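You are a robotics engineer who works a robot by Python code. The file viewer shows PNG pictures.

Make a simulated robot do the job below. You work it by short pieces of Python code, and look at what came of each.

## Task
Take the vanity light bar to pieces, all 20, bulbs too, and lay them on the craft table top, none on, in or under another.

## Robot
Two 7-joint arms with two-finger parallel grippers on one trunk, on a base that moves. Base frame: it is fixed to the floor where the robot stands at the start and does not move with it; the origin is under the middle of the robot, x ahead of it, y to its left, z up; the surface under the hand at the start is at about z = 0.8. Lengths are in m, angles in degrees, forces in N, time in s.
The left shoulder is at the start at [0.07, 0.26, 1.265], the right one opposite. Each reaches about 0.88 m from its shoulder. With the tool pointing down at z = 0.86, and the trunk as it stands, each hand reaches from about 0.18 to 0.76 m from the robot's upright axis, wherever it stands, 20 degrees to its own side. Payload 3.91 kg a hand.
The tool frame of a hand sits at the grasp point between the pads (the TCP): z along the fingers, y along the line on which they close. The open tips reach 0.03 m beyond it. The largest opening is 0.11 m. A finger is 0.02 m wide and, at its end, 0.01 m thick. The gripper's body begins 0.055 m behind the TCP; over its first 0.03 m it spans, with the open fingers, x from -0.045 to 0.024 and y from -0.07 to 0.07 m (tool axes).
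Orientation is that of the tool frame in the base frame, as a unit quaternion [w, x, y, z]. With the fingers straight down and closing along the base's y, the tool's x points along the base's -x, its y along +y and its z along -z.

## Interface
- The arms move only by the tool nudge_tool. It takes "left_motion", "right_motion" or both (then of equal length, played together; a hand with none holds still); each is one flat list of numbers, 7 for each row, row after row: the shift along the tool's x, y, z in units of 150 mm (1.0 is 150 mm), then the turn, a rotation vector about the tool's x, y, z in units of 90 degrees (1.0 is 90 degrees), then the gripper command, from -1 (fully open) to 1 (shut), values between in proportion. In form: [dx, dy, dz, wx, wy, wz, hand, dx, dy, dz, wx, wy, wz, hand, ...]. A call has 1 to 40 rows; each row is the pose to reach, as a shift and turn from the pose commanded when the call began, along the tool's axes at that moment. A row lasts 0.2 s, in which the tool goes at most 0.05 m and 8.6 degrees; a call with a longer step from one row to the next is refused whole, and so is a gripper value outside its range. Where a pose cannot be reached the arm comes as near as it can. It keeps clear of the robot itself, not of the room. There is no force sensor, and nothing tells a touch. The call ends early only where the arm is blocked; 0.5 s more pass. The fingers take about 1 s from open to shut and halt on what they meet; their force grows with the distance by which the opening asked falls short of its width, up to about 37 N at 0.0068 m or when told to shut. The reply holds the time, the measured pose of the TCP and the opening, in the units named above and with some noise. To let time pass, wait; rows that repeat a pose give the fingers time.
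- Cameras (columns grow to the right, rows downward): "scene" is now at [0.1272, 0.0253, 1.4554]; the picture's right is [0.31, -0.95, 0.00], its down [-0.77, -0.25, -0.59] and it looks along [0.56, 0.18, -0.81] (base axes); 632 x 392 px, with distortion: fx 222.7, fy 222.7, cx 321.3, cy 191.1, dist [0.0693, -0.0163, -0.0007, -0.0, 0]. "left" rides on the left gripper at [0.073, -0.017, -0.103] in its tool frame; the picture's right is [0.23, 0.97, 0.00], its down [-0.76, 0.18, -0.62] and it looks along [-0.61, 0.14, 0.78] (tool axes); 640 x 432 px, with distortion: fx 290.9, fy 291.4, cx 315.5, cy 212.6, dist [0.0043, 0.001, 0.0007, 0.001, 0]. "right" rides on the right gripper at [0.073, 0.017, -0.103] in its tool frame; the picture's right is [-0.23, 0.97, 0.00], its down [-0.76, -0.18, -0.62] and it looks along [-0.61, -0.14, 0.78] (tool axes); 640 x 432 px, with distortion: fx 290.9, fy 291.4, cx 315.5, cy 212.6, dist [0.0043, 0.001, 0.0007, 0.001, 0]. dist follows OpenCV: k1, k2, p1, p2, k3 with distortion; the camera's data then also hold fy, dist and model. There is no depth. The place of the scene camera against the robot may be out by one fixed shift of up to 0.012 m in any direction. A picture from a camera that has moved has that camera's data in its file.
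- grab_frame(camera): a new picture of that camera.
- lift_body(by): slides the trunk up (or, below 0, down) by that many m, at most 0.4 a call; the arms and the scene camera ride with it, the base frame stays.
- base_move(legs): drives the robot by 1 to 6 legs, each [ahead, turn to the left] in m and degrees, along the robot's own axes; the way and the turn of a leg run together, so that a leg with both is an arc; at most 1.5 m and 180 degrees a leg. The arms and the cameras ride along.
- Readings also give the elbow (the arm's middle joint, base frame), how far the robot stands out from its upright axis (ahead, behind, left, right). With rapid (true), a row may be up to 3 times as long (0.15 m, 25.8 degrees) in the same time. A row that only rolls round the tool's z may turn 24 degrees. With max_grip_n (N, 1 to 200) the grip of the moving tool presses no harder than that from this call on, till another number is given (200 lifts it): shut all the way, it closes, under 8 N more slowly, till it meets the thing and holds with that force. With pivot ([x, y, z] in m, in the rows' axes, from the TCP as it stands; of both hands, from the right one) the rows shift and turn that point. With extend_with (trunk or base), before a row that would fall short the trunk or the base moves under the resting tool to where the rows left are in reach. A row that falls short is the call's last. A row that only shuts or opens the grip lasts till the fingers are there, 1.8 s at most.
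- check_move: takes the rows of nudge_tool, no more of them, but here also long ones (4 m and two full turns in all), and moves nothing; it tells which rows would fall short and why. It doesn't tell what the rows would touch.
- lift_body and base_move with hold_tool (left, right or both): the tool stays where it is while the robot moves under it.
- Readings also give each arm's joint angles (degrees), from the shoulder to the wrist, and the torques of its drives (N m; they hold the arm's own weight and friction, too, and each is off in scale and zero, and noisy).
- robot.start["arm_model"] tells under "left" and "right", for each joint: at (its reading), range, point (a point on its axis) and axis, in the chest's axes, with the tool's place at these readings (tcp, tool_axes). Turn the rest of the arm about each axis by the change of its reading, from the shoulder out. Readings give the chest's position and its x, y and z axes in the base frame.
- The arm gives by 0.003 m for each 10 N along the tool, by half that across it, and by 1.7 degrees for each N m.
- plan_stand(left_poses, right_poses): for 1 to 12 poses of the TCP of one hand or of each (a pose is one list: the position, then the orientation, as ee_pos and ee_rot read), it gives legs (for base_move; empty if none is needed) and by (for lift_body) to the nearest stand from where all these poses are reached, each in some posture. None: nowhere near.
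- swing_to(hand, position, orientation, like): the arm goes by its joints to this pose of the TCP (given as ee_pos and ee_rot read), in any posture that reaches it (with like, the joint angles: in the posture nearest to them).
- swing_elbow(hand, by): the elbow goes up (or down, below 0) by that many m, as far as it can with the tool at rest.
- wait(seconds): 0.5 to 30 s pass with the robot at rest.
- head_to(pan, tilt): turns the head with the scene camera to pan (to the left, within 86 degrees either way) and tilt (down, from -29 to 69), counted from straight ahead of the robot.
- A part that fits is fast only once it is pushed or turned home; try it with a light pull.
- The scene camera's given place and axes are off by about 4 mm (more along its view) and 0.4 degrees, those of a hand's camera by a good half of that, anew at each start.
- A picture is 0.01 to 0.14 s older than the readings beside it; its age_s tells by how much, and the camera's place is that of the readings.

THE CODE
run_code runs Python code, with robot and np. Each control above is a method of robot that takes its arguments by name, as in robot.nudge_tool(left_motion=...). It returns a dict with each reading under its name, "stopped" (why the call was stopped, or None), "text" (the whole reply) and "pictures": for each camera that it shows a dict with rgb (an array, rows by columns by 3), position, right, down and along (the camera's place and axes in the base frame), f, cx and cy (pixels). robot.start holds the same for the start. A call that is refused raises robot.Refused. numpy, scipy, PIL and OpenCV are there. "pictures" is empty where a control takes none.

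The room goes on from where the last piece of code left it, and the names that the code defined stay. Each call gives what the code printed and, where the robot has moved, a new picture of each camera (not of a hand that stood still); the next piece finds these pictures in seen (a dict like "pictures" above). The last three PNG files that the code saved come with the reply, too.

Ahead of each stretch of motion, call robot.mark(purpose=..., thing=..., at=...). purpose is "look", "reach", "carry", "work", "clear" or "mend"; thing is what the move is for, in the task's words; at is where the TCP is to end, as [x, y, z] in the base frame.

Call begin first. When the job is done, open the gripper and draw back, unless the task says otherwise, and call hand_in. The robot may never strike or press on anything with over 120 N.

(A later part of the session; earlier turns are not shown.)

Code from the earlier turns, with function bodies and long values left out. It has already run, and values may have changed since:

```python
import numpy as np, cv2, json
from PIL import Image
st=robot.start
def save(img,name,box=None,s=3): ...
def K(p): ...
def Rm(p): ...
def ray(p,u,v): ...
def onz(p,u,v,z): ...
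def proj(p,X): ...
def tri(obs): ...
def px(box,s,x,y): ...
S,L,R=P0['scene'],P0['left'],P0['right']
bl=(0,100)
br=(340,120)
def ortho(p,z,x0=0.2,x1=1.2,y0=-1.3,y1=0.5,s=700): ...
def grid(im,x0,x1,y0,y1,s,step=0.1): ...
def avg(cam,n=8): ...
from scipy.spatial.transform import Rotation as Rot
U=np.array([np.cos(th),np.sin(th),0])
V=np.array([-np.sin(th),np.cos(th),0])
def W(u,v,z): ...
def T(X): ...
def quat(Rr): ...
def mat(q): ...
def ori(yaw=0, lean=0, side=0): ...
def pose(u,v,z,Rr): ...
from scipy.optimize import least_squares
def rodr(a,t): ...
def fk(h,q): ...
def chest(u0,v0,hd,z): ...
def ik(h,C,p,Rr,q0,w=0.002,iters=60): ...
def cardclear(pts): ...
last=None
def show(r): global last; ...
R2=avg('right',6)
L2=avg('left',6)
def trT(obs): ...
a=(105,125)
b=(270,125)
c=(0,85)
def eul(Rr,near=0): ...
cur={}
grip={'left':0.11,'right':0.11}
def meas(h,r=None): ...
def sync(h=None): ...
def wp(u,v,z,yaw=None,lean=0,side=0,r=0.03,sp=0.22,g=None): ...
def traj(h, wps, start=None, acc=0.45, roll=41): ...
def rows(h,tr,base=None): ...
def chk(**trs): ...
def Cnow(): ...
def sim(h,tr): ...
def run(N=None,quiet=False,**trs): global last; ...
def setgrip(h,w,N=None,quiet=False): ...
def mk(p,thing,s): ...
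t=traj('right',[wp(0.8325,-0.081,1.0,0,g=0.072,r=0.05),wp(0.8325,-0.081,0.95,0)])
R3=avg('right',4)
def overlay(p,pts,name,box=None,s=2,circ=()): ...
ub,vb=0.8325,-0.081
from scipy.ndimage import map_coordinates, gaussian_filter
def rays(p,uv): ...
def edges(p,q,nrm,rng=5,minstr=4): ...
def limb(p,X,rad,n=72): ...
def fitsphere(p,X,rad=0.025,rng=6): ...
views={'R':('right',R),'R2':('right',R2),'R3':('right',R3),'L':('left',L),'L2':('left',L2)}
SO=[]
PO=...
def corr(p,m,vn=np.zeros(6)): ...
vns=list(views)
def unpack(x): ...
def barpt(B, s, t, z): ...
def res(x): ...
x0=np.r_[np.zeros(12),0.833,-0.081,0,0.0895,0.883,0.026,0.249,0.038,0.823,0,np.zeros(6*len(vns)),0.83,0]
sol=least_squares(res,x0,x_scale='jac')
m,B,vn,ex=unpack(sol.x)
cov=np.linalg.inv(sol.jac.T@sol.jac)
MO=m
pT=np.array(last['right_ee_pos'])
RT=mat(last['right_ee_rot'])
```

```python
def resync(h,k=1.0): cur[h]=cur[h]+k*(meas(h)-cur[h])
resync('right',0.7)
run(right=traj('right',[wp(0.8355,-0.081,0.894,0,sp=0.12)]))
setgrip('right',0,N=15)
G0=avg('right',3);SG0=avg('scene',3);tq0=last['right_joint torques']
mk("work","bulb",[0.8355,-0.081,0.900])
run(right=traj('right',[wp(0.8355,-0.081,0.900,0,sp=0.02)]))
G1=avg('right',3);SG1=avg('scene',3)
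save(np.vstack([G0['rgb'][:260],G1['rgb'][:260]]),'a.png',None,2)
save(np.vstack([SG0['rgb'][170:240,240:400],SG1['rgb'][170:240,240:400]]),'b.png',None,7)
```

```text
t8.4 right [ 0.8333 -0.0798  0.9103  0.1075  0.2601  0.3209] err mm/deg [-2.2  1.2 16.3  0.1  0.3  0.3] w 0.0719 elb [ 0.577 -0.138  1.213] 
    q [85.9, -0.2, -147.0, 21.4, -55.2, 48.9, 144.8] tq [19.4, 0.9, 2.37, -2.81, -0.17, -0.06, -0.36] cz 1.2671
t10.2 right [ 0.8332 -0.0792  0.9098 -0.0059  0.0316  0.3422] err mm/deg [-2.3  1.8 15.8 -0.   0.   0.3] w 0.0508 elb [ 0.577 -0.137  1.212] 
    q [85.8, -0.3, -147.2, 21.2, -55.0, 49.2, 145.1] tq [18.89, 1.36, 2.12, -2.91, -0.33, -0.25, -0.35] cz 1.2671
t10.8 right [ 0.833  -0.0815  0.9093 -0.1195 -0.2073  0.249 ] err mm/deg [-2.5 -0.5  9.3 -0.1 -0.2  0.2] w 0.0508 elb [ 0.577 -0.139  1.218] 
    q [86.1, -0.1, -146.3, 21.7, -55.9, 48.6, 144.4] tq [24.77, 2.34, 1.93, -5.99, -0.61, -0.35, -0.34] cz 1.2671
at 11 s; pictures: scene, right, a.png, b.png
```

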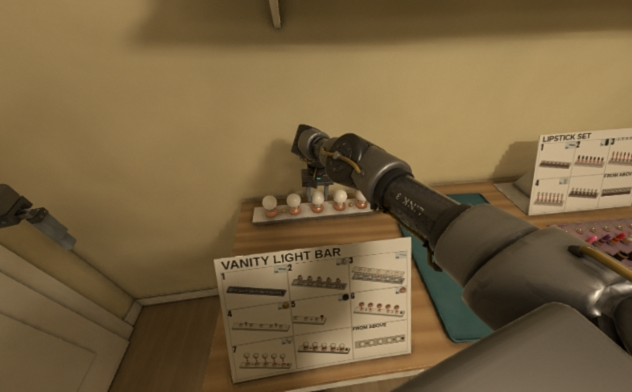

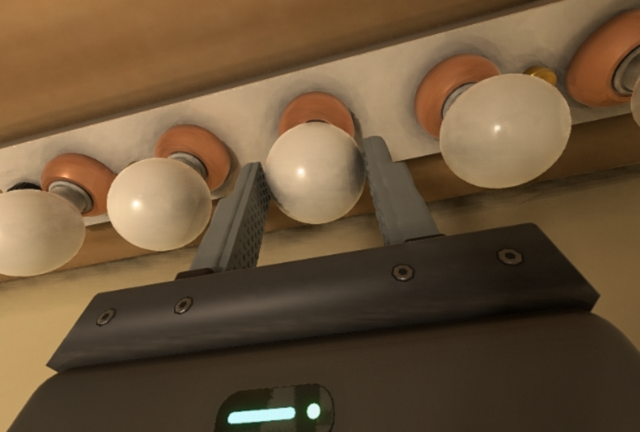

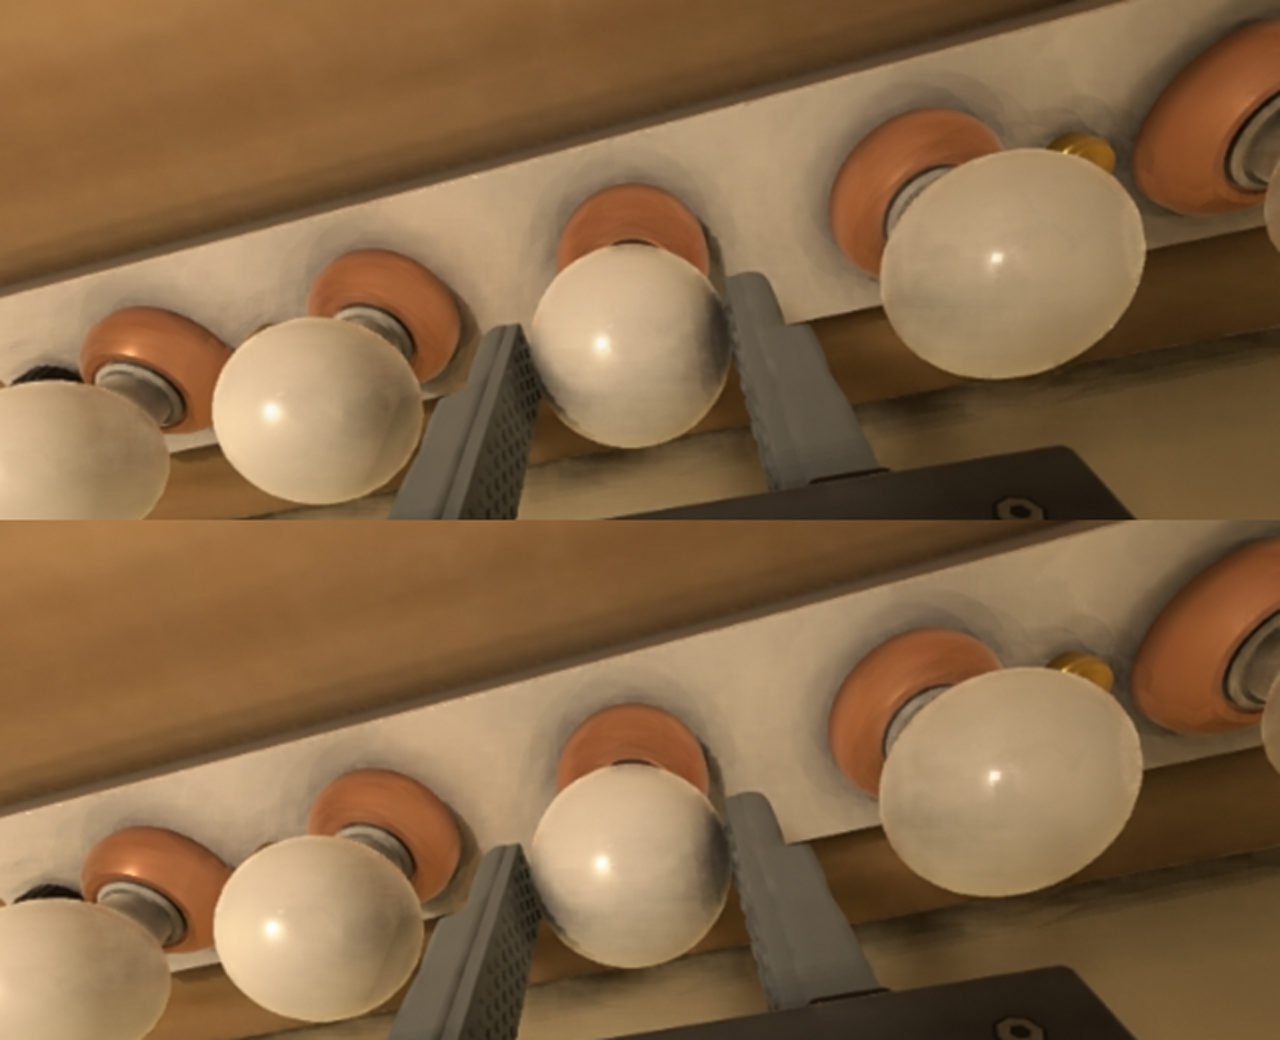

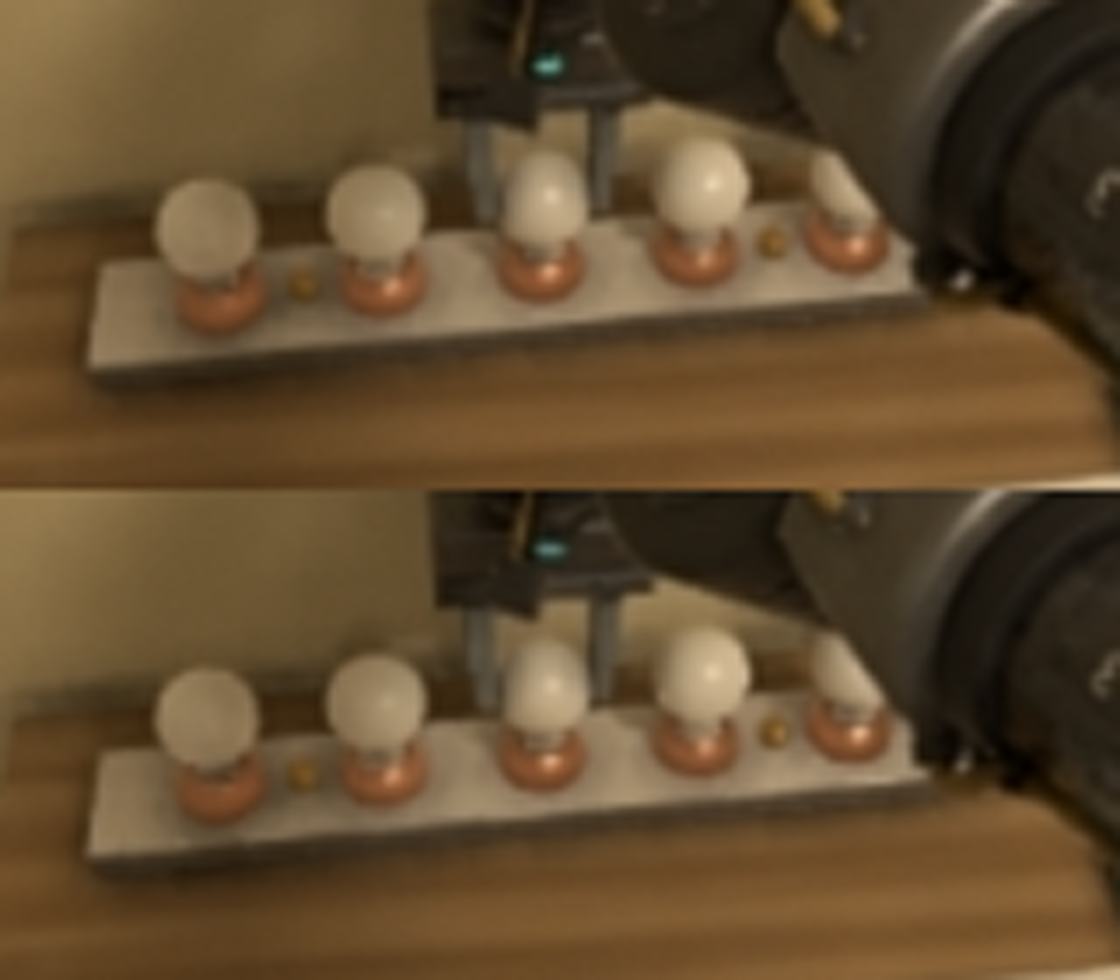

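```python
print(last['text'])
C=Cnow()
for q in([85.9, -0.2, -147.0, 21.4, -55.2, 48.9, 144.8],[85.8, -0.3, -147.2, 21.2, -55.0, 49.2, 145.1],last['right_joint angles']):
    print(T(C[1]@fk('right',q)[0]+C[0]))
def force(h,tq,tq0,r=None):
    r=r or last
    x,Rx,pts,axs=fk(h,r[h+'_joint angles']);J=np.cross(axs,x-pts);wt=np.array([1,1,1,1.5,4,4,4])
    F=np.linalg.lstsq(J*wt[:,None],(np.array(tq)-tq0)*wt,rcond=None)[0];return np.round(T(np.array(r['chest axes']).T@F),1)
def tqs(h,n=8): return np.mean([robot.grab_frame(camera=h)[h+'_joint torques'] for i in range(n)],0)
g=robot.grab_frame(camera='right');print([k for k in g if k!='pictures']);print(g['text'])
print(force('right',last['right_joint torques'],tq0))
```

```text
time_s: 10.8
left_ee_pos: [0.4172, 0.542, 1.149]
left_ee_rot: [-0.001, -0.218, 0.976, 0.0]
left_grip_width: 0.1101
left_joint angles: [123.1, 40.8, -116.2, 97.5, -83.5, 23.8, 142.3]
left_joint torques: [18.74, -8.17, 5.99, -1.76, 0.02, 0.2, -0.31]
left_elbow: [0.18, 0.5817, 1.4198]
right_ee_pos: [0.8338, 0.0725, 0.9093]
right_ee_rot: [-0.002, -0.091, 0.996, 0.002]
right_grip_width: 0.0508
right_joint angles: [86.1, -0.1, -146.3, 21.7, -55.9, 48.6, 144.4]
right_joint torques: [24.77, 2.34, 1.93, -5.99, -0.61, -0.35, -0.34]
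right_elbow: [0.5924, -0.0313, 1.2179]
right joints allow a turn about the tool's z of: [30.0, -320.0]
trunk travel left (down, up): [-0.775, 0.165]
robot x, y, heading: [0.0848, 0.0022, 25.3]
stands out: [0.762, 0.284, 0.567, 0.327]
chest position: [0.0867, 0.0008, 1.2671]
chest axes: [[0.9039, 0.4278, -0.0018], [-0.4278, 0.9039, 0.0], [0.0016, 0.0008, 1.0]]
head pan, tilt: [-22.0, 42.1]
[ 0.8333 -0.0812  0.909 ]
[ 0.8333 -0.0804  0.9086]
[ 0.8318 -0.0804  0.9101]
['stopped', 'text', 'taken']
taken
[ 0.  -1.6 10.3]
at 11 s; pictures: none, as the robot has not moved
```

```python
def run(N=None,quiet=False,**trs):
    global last
    n=max(len(t) for t in trs.values())
    trs={h:list(t)+[t[-1]]*(n-len(t)) for h,t in trs.items()}
    i=0
    while i<n:
        j=min(n,i+40)
        for h,t in trs.items():
            for k in range(i,j):
                if abs(t[k][3]-cur[h][3])>172: j=k;break
        a={h+'_motion':rows(h,t[i:j]) for h,t in trs.items()}
        if j-i>1:
            ck=robot.check_move(**a)
            if 'every row is in reach' not in ck['text']: print('CHECK',ck['text']);raise RuntimeError('not in reach')
        if N: a['max_grip_n']=N
        r=robot.nudge_tool(**a);last=r
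        for h,t in trs.items(): cur[h]=np.array(t[j-1][:6]);grip[h]=t[j-1][6]
        odd=[l for l in r['text'].split('\n') if not l.startswith(('time_s','left_','right_','trunk travel','robot x','stands out','chest ','head pan','left joints','right joints'))]
        if odd: print('ODD',odd)
        if r['stopped'] or any('short' in l for l in odd):
            print('STOPPED',r['stopped']);rep(trs);raise RuntimeError('stopped')
        i=j
    if not quiet: rep(trs)
    return r
def rep(hs):
    r=last
    for h in hs:
        print('t%.1f'%r['time_s'],h,np.round(meas(h),4),'err',np.round((meas(h)-cur[h])*[1e3,1e3,1e3,1,1,1],1),'w',r[h+'_grip_width'],'elb',np.round(T(r[h+'_elbow']),3),'\n    q',r[h+'_joint angles'],'tq',r[h+'_joint torques'],'cz',r['chest position'][2])
cur['right']=np.array([0.8335,-0.0805,0.9125,0,0,0.])
mk("work","bulb",[0.8335,-0.0805,0.9105])
run(right=traj('right',[wp(0.8335,-0.0805,0.9105,20)]))
G2=avg('right',3);SG2=avg('scene',3)
save(np.vstack([G1['rgb'][:260],G2['rgb'][:260]]),'a.png',None,2)
save(np.vstack([SG1['rgb'][170:240,240:400],SG2['rgb'][170:240,240:400]]),'b.png',None,7)
```

```text
t12.3 right [ 0.833  -0.0823  0.9104 19.5683 -0.3021  0.1999] err [-0.5 -1.8 -0.1 -0.4 -0.3  0.2] w 0.0508 elb [ 0.58  -0.145  1.228] 
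    q [87.7, 0.9, -148.0, 26.2, -52.1, 48.2, 129.1] tq [23.85, 0.71, 2.21, -5.36, 0.18, -0.23, -0.52] cz 1.2673
at 12 s; pictures: scene, right, a.png, b.png
```

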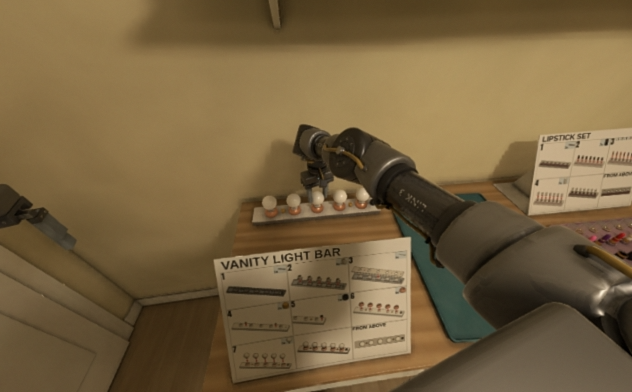

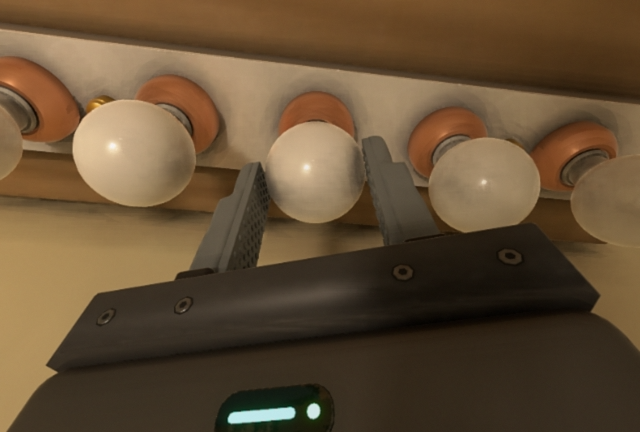

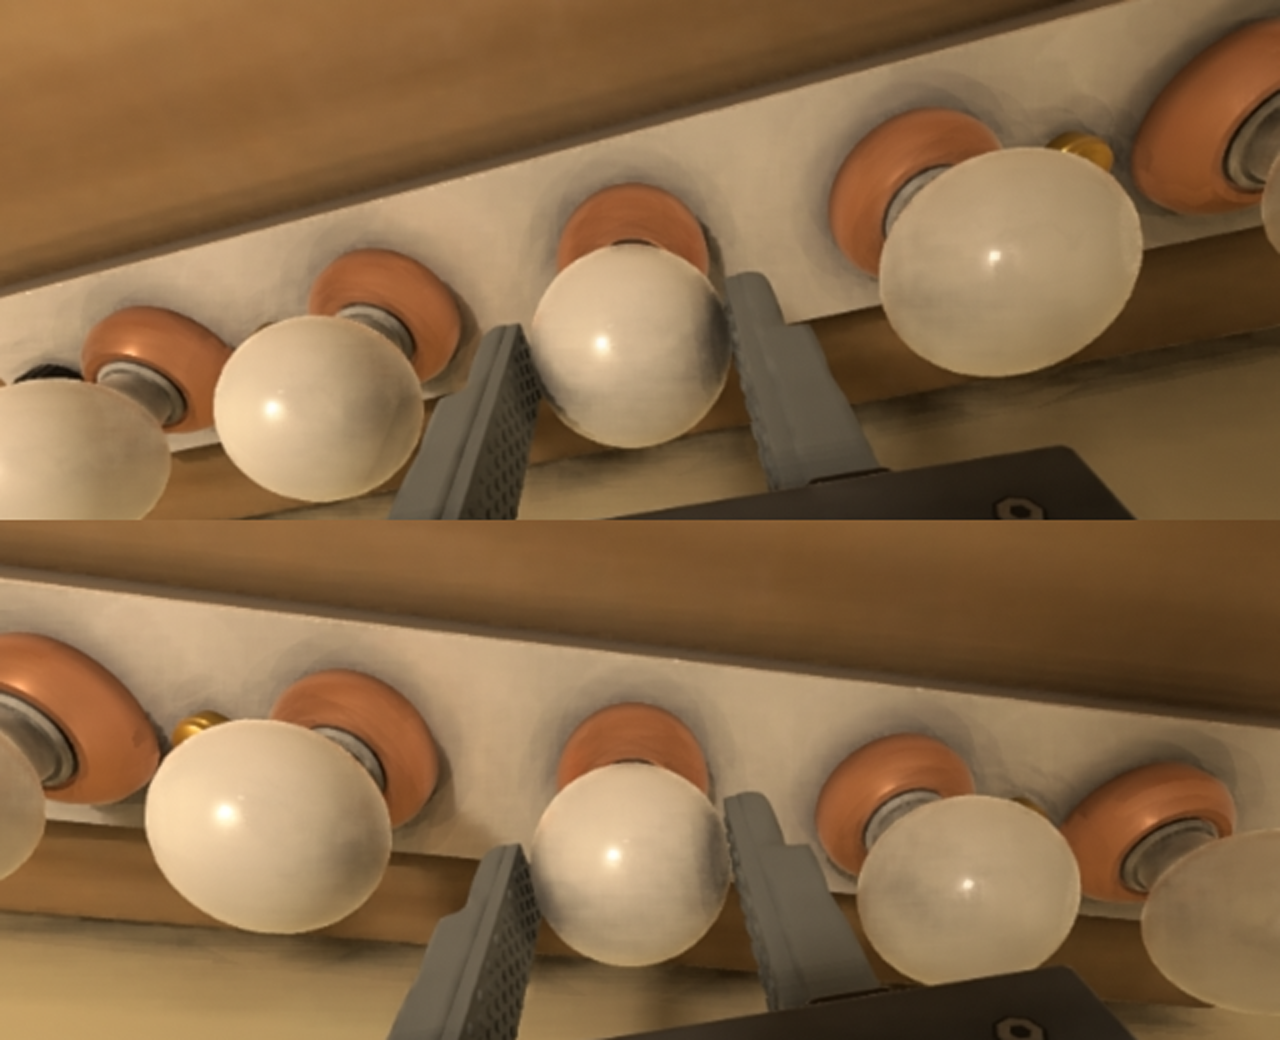

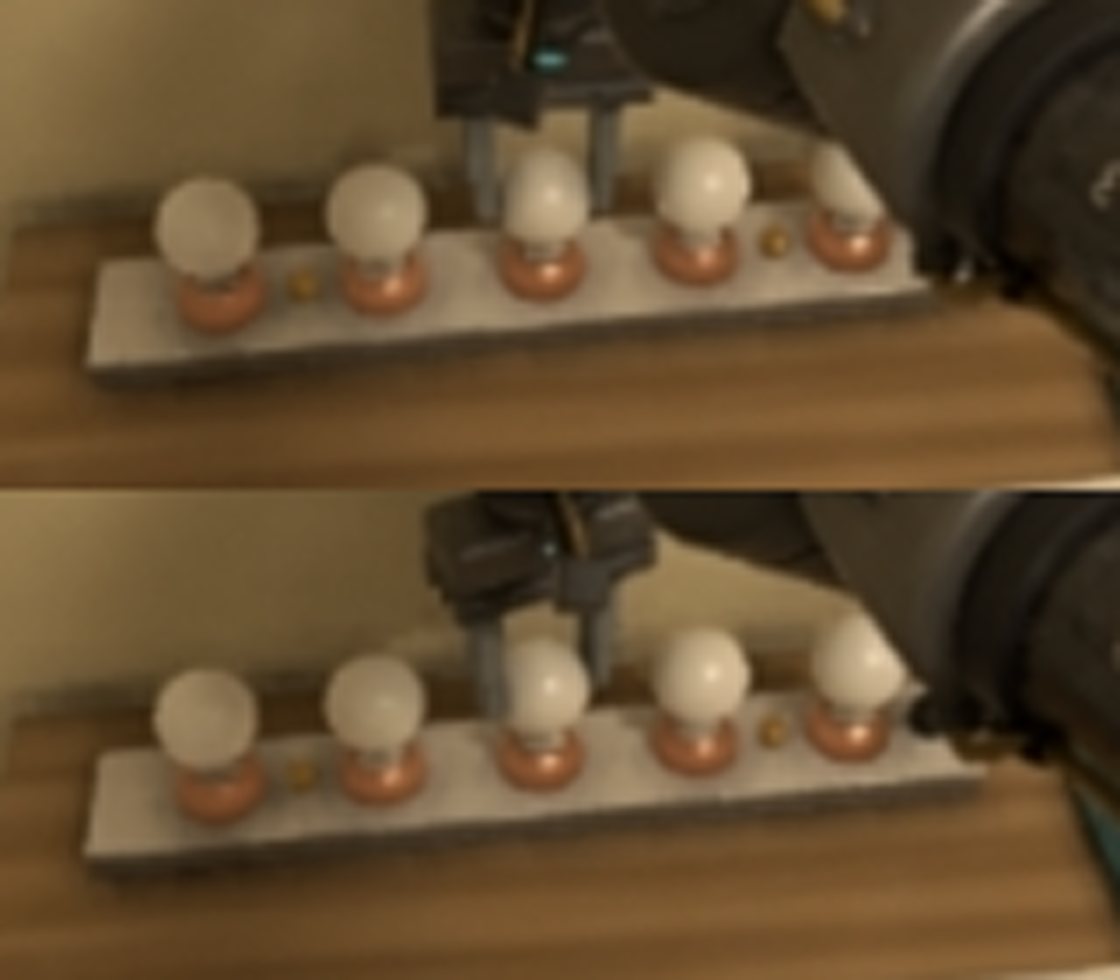

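```python
G2=avg('right',16)
def hp(p,box,s=6,g=10,sg=5):
    a=p['rgb'].astype('f').mean(2);a=gaussian_filter(a,0.7)-gaussian_filter(a,sg)
    a=np.clip(128+g*a,0,255).astype('uint8')[box[1]:box[3],box[0]:box[2]];return cv2.resize(a,None,fx=s,fy=s,interpolation=cv2.INTER_CUBIC)
bx=(262,85,372,228)
Image.fromarray(np.hstack([hp(G1,bx,5,25),hp(G2,bx,5,25)])).save('a.png')
save(G2['rgb'],'b.png',(0,45,130,150),8)
```

```text
at 12 s; pictures: a.png, b.png
```

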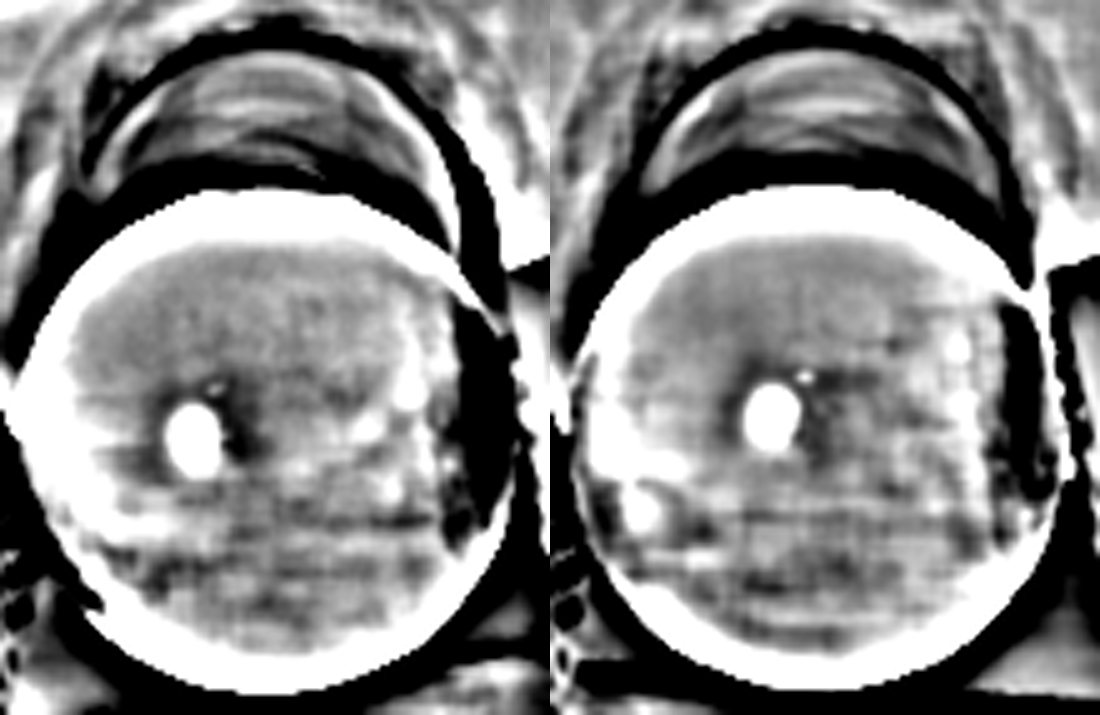

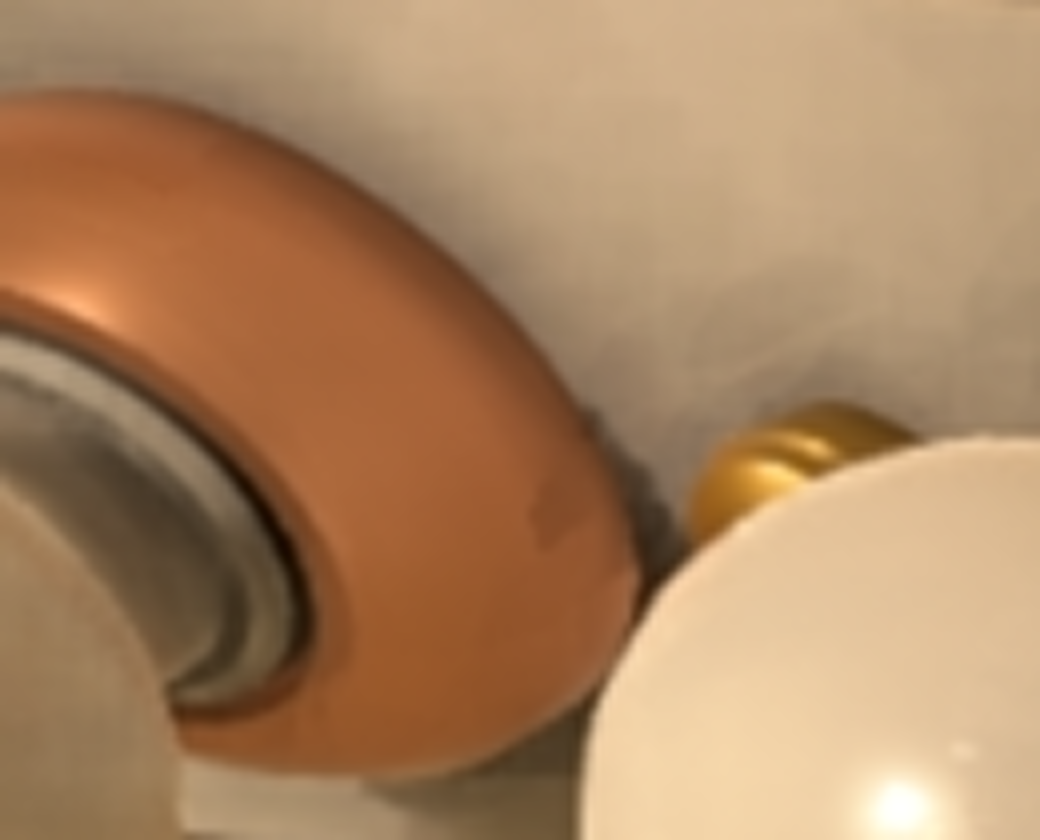

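```python
mk("work","bulb",[0.8335,-0.0805,0.9185])
run(right=traj('right',[wp(0.8335,-0.0805,0.9185,20,sp=0.02)]))
G3=avg('right',3);SG3=avg('scene',3)
save(np.vstack([G2['rgb'][:260],G3['rgb'][:260]]),'a.png',None,2)
save(np.vstack([SG2['rgb'][170:240,240:400],SG3['rgb'][170:240,240:400]]),'b.png',None,7)
```

```text
t14.4 right [ 0.8317 -0.0806  0.9278 19.9287  0.231   0.412 ] err [-1.8 -0.1  9.3 -0.1  0.2  0.4] w 0.0397 elb [ 0.58  -0.147  1.238] 
    q [89.6, 1.8, -145.7, 28.3, -54.1, 46.6, 127.5] tq [15.72, -0.05, 2.72, -1.32, 0.06, -0.04, -0.25] cz 1.267
at 14 s; pictures: scene, right, a.png, b.png
```

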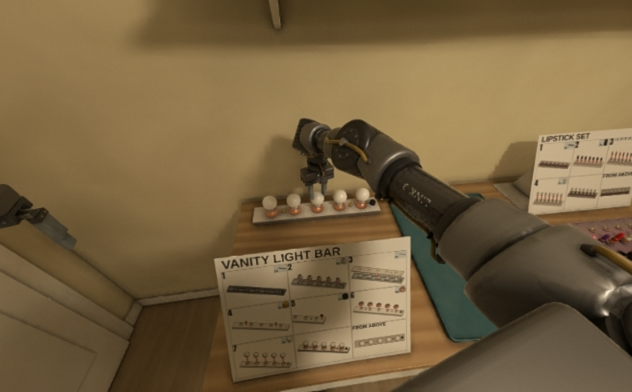

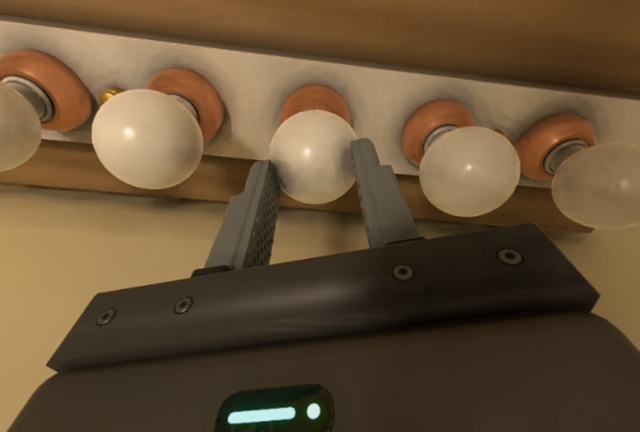

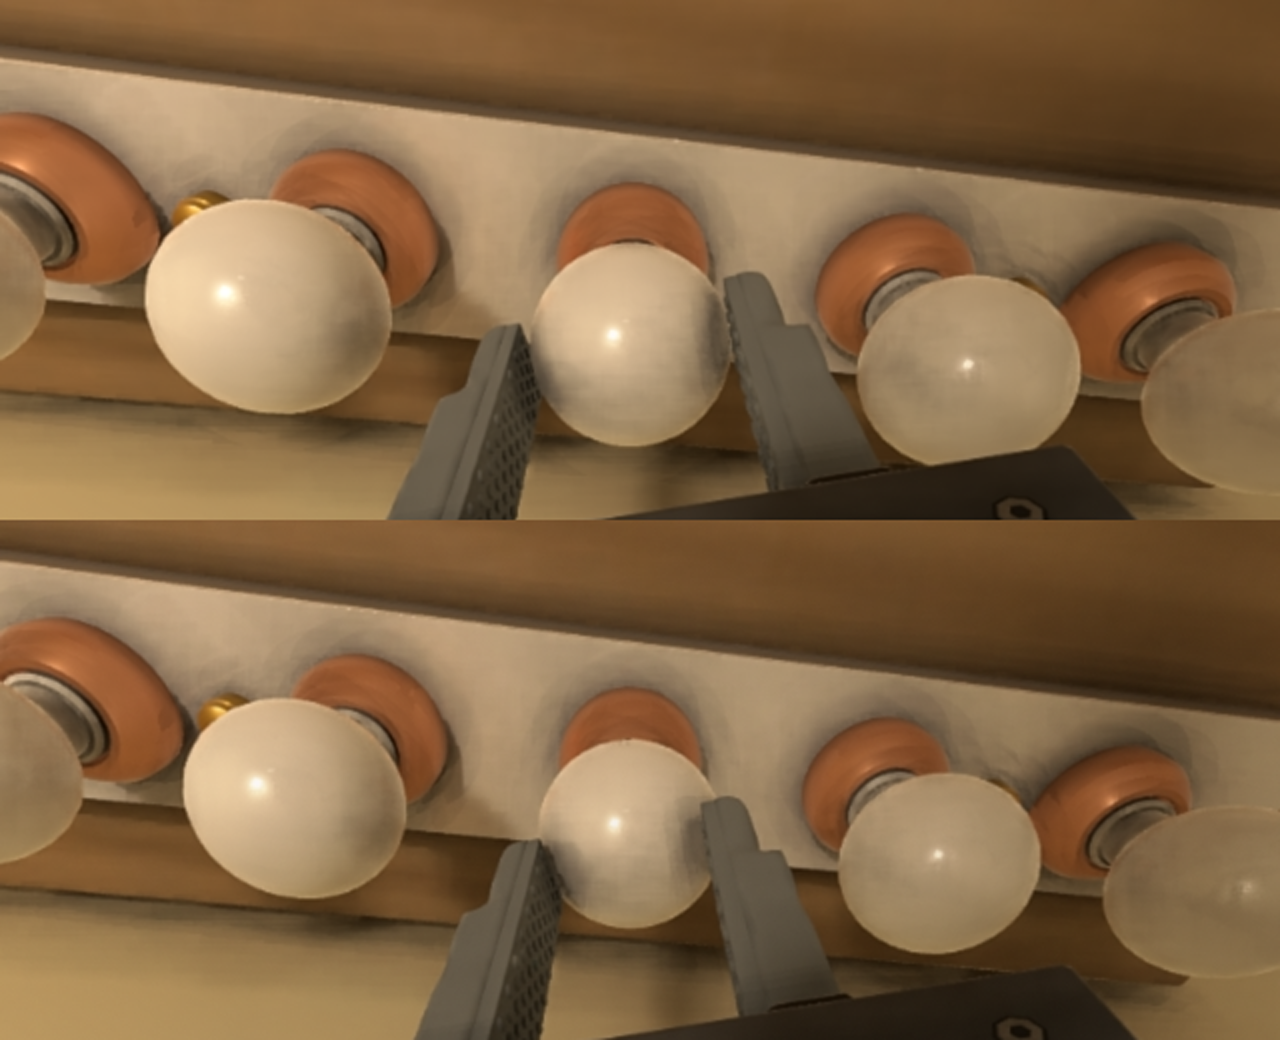

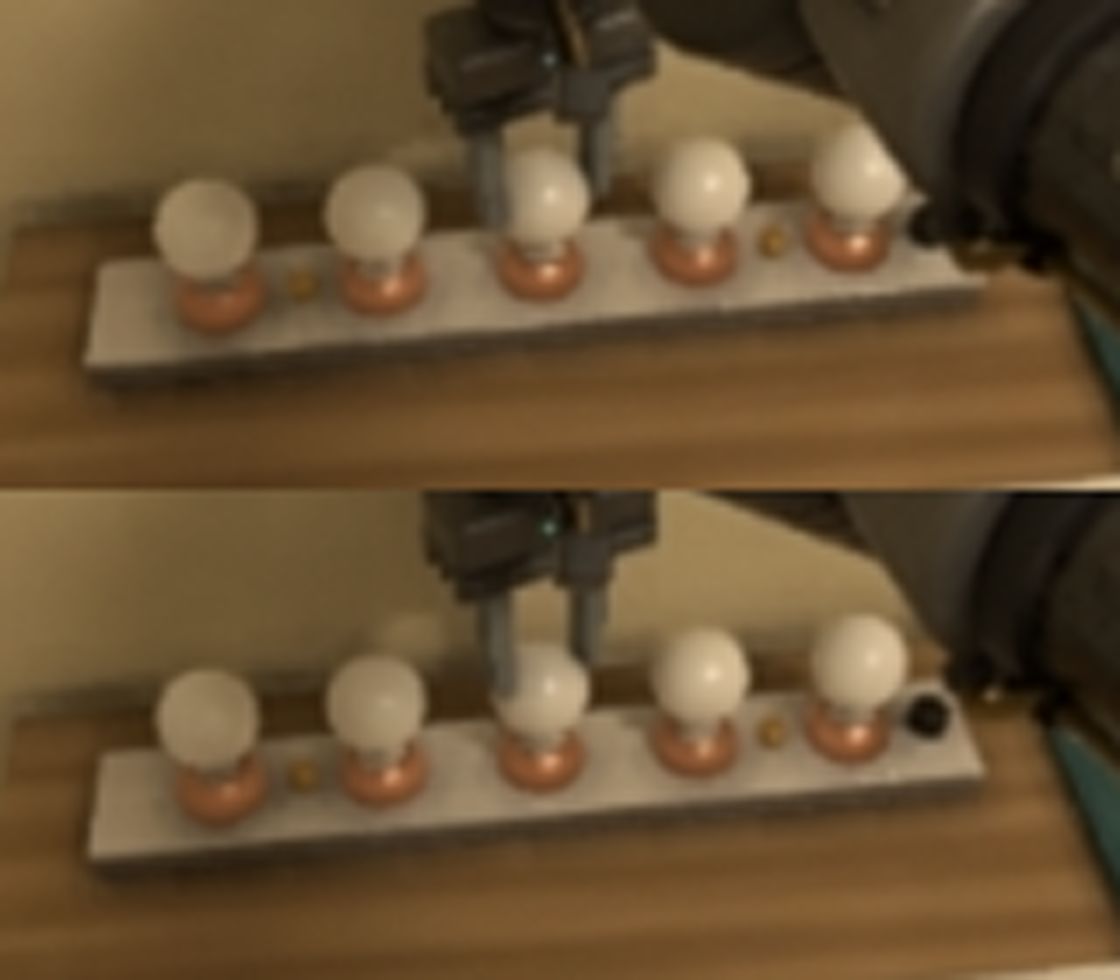

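```python
mk("mend","bulb",[0.8335,-0.0805,0.922])
setgrip('right',0.076)
r=robot.base_move(legs=[[0,20]],hold_tool='right');show(r);print(r['text'].split('\n')[0])
r=robot.head_to(pan=-38,tilt=45);show(r)
sync()
```

```text
t15.5 right [ 0.832  -0.0802  0.9228 19.9287  0.231   0.412 ] err [-1.5  0.3  4.3 -0.1  0.2  0.4] w 0.0758 elb [ 0.583 -0.149  1.24 ] 
    q [89.4, 1.9, -145.0, 28.7, -54.3, 45.6, 127.4] tq [18.86, 0.16, 2.86, -2.88, -0.08, -0.05, -0.31] cz 1.268
t 19.3 stopped None base [0.0903, 0.005, 45.5] chestz 1.2664
left [0.3203 0.5714 1.1488] x [-0.818 -0.575  0.   ] z [ 0.  0. -1.] w 0.1101 elb [0.08  0.573 1.425] q [123.6, 40.6, -117.2, 97.6, -82.8, 24.1, 142.5] tq [18.87, -7.83, 5.92, -1.87, 0.09, 0.14, -0.23]
right [ 0.8329 -0.0791  0.923 ] x [-0.938 -0.347 -0.001] z [-0.     0.004 -1.   ] w 0.0758 elb [ 0.668 -0.226  1.285] q [98.1, 44.0, -128.2, 70.4, -60.4, 16.0, 133.4] tq [14.9, -1.85, 5.86, 0.05, -0.16, 0.12, -0.35]
time_s: 19.3
t 20.5 stopped None base [0.0903, 0.005, 45.5] chestz 1.2664
left [0.3204 0.5713 1.1488] x [-0.819 -0.573 -0.003] z [ 0.002  0.002 -1.   ] w 0.1101 elb [0.08  0.573 1.425] q [123.6, 40.6, -117.1, 97.6, -82.8, 24.1, 142.5] tq [19.12, -7.35, 5.77, -1.48, 0.14, 0.13, -0.24]
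right [ 0.8327 -0.0792  0.9229] x [-0.938 -0.347 -0.001] z [-0.     0.004 -1.   ] w 0.0758 elb [ 0.668 -0.226  1.285] q [98.0, 43.9, -128.3, 70.3, -60.4, 16.0, 133.4] tq [14.9, -1.48, 6.0, 0.22, -0.11, 0.02, -0.32]
at 21 s; pictures: scene, right, left
```

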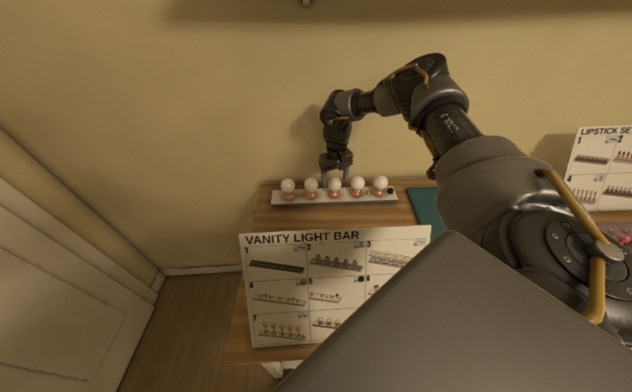

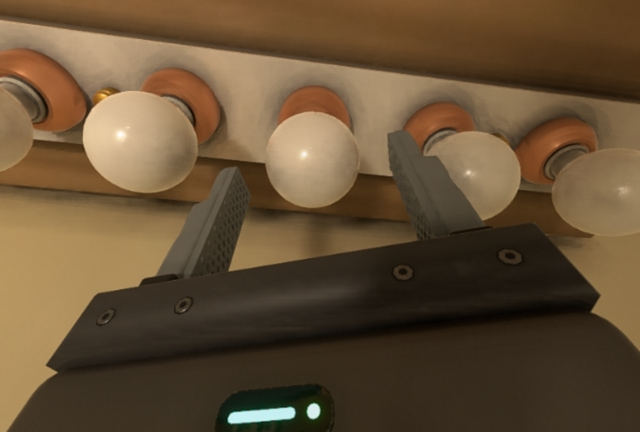

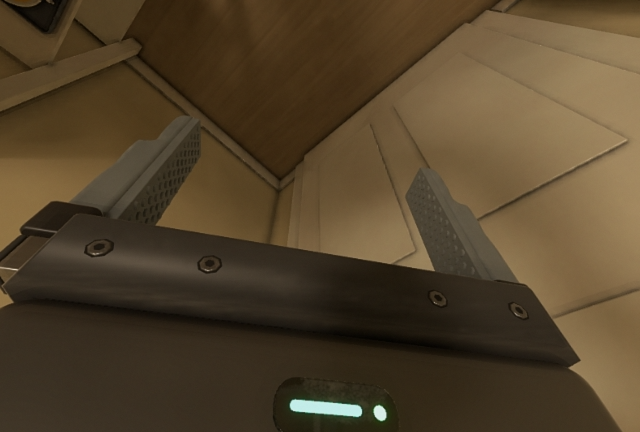

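```python
L3=avg('left',6);G4=avg('right',4)
def cam(h,p): return corr(p,MO[h])
def globes(p,pred,rad=0.0261,rng=8):
    o=[]
    for X in pred:
        f=fitsphere(p,W(*X),rad,rng)
        if f and f[2]>25: Y=T(p['position']+Rm(p).T@f[0]*rad/np.sin(f[1]));o.append(Y);print('globe',Y,f[2])
        else: o.append(None)
    return o
globes(cam('right',G4),[(0.8357,-0.0811+k*0.0897,0.881) for k in(-1,0,1)])
save(L['rgb'],'a.png',(290,70,530,150),5)
save(L2['rgb'],'b.png',(180,55,420,195),5)
save(L3['rgb'],'c.png',(100,25,340,215),5)
```

```text
globe [ 0.8359 -0.1716  0.8796] 64
globe [ 0.8355 -0.0814  0.8798] 64
globe [0.8358 0.0077 0.8804] 38
at 21 s; pictures: a.png, b.png, c.png
```

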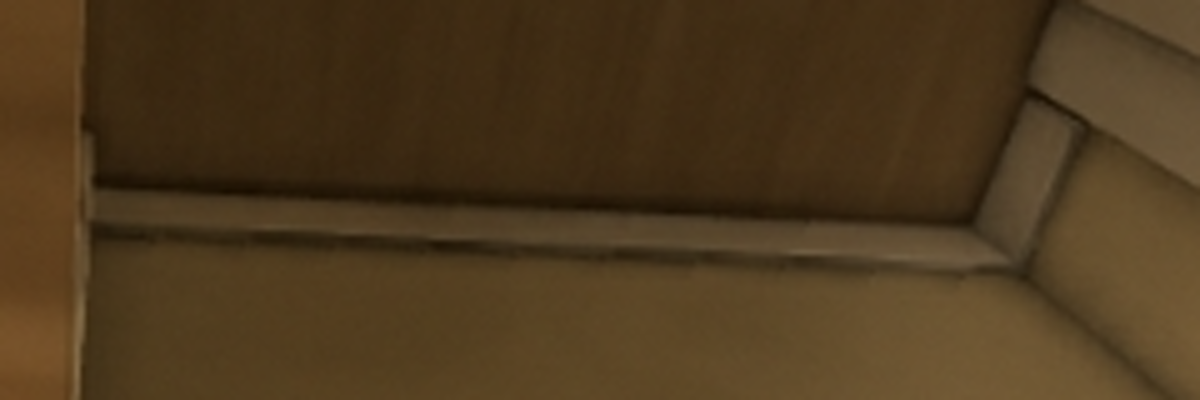

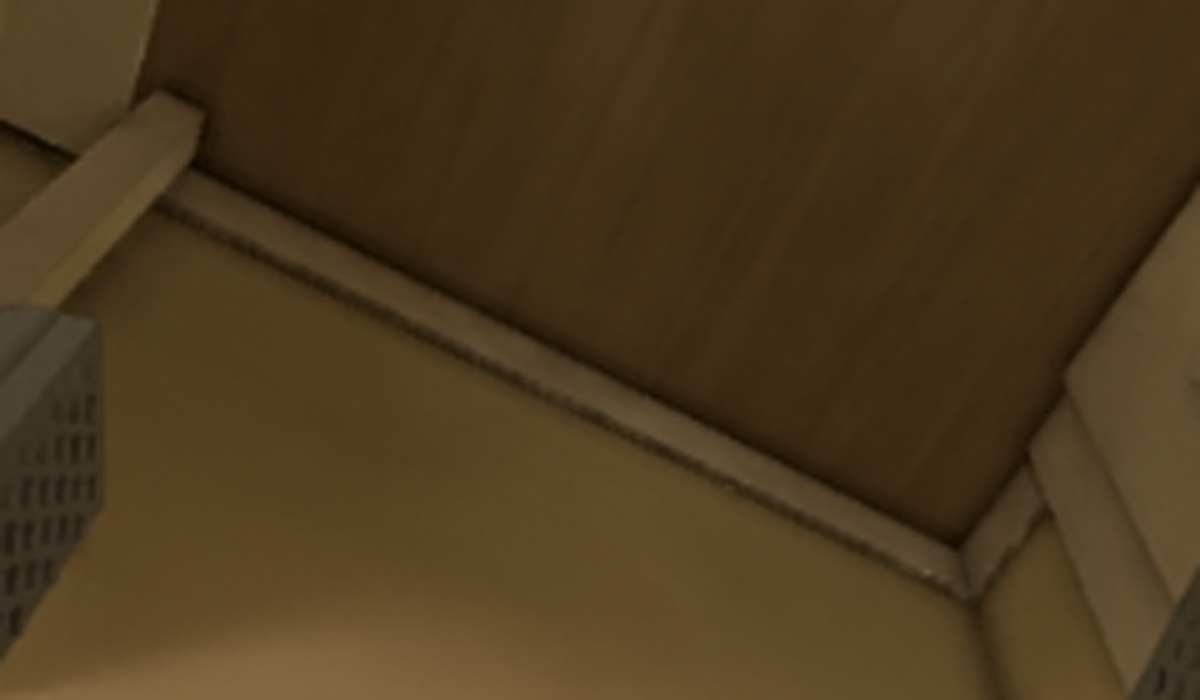

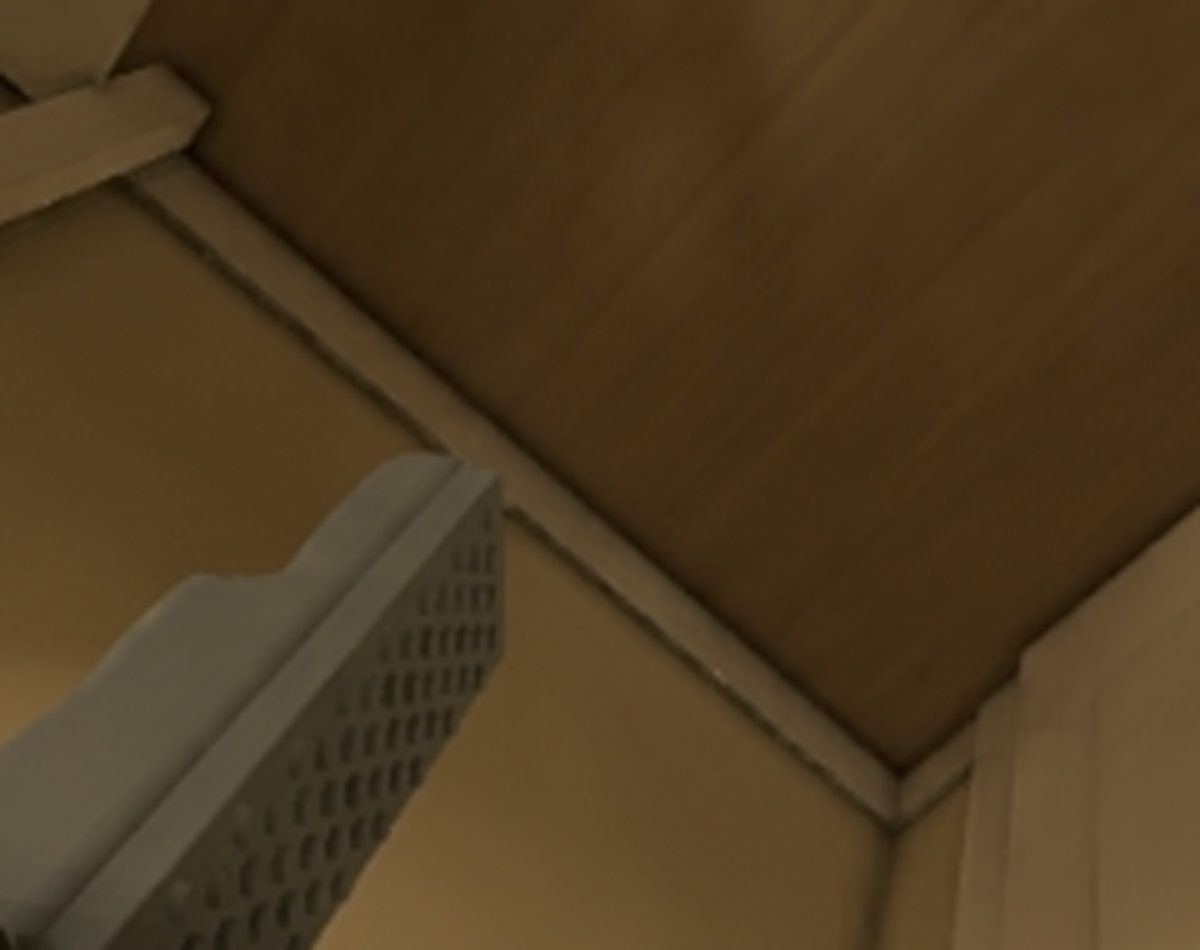

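```python
cL,cL2,cL3=[cam('left',p) for p in(L,L2,L3)]
print('skirting foot',[T(onz(p,*px(bx,5,x,y),0)) for p,bx,x,y in((cL,(290,70),100,188),(cL,(290,70),975,225),(cL2,(180,55),192,167),(cL2,(180,55),958,548),(cL3,(100,25),187,153),(cL3,(100,25),900,778))])
print('corner top',trT([(cL,*px((290,70),5,1030,278)),(cL2,*px((180,55),5,975,607)),(cL3,*px((100,25),5,893,832))]))
print('corner line',trT([(cL,*px((290,70),5,975,225)),(cL2,*px((180,55),5,958,548)),(cL3,*px((100,25),5,900,778))]))
# gripper with camera housing as seen from the head
pT=np.array(st['right_ee_pos']);RT=mat(st['right_ee_rot'])
tp=[T(pT+RT@np.array(x)) for x in([0.073,0.017,-0.103],[0,0.055,0.03],[0,-0.055,0.03],[0.024,0.07,-0.055],[0.024,-0.07,-0.055],[0.11,0.017,-0.11])]
overlay(S,tp,'a.png',(430,70,560,180),8)
pT=np.array(st['left_ee_pos']);RT=mat(st['left_ee_rot'])
tp=[T(pT+RT@np.array(x)) for x in([0.073,-0.017,-0.103],[0,0.055,0.03],[0,-0.055,0.03],[0.024,0.07,-0.055],[0.024,-0.07,-0.055],[0.11,-0.017,-0.11])]
overlay(S,tp,'b.png',(175,10,295,125),8)
```

```text
skirting foot [array([0.9375, 0.2339, 0.    ]), array([0.9355, 0.9929, 0.    ]), array([0.9396, 0.2263, 0.    ]), array([0.9375, 0.9855, 0.    ]), array([0.9374, 0.2281, 0.    ]), array([0.9372, 0.9867, 0.    ])]
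corner top (array([0.9399, 0.991 , 0.0987]), array([-0.9, -0.8,  0.4, -0.3, -0.3,  1.1]))
corner line (array([0.9286, 0.979 , 0.0195]), array([-0.5, -0.1,  0.5, -0. , -0.3,  0.1]))
at 21 s; pictures: a.png, b.png
```

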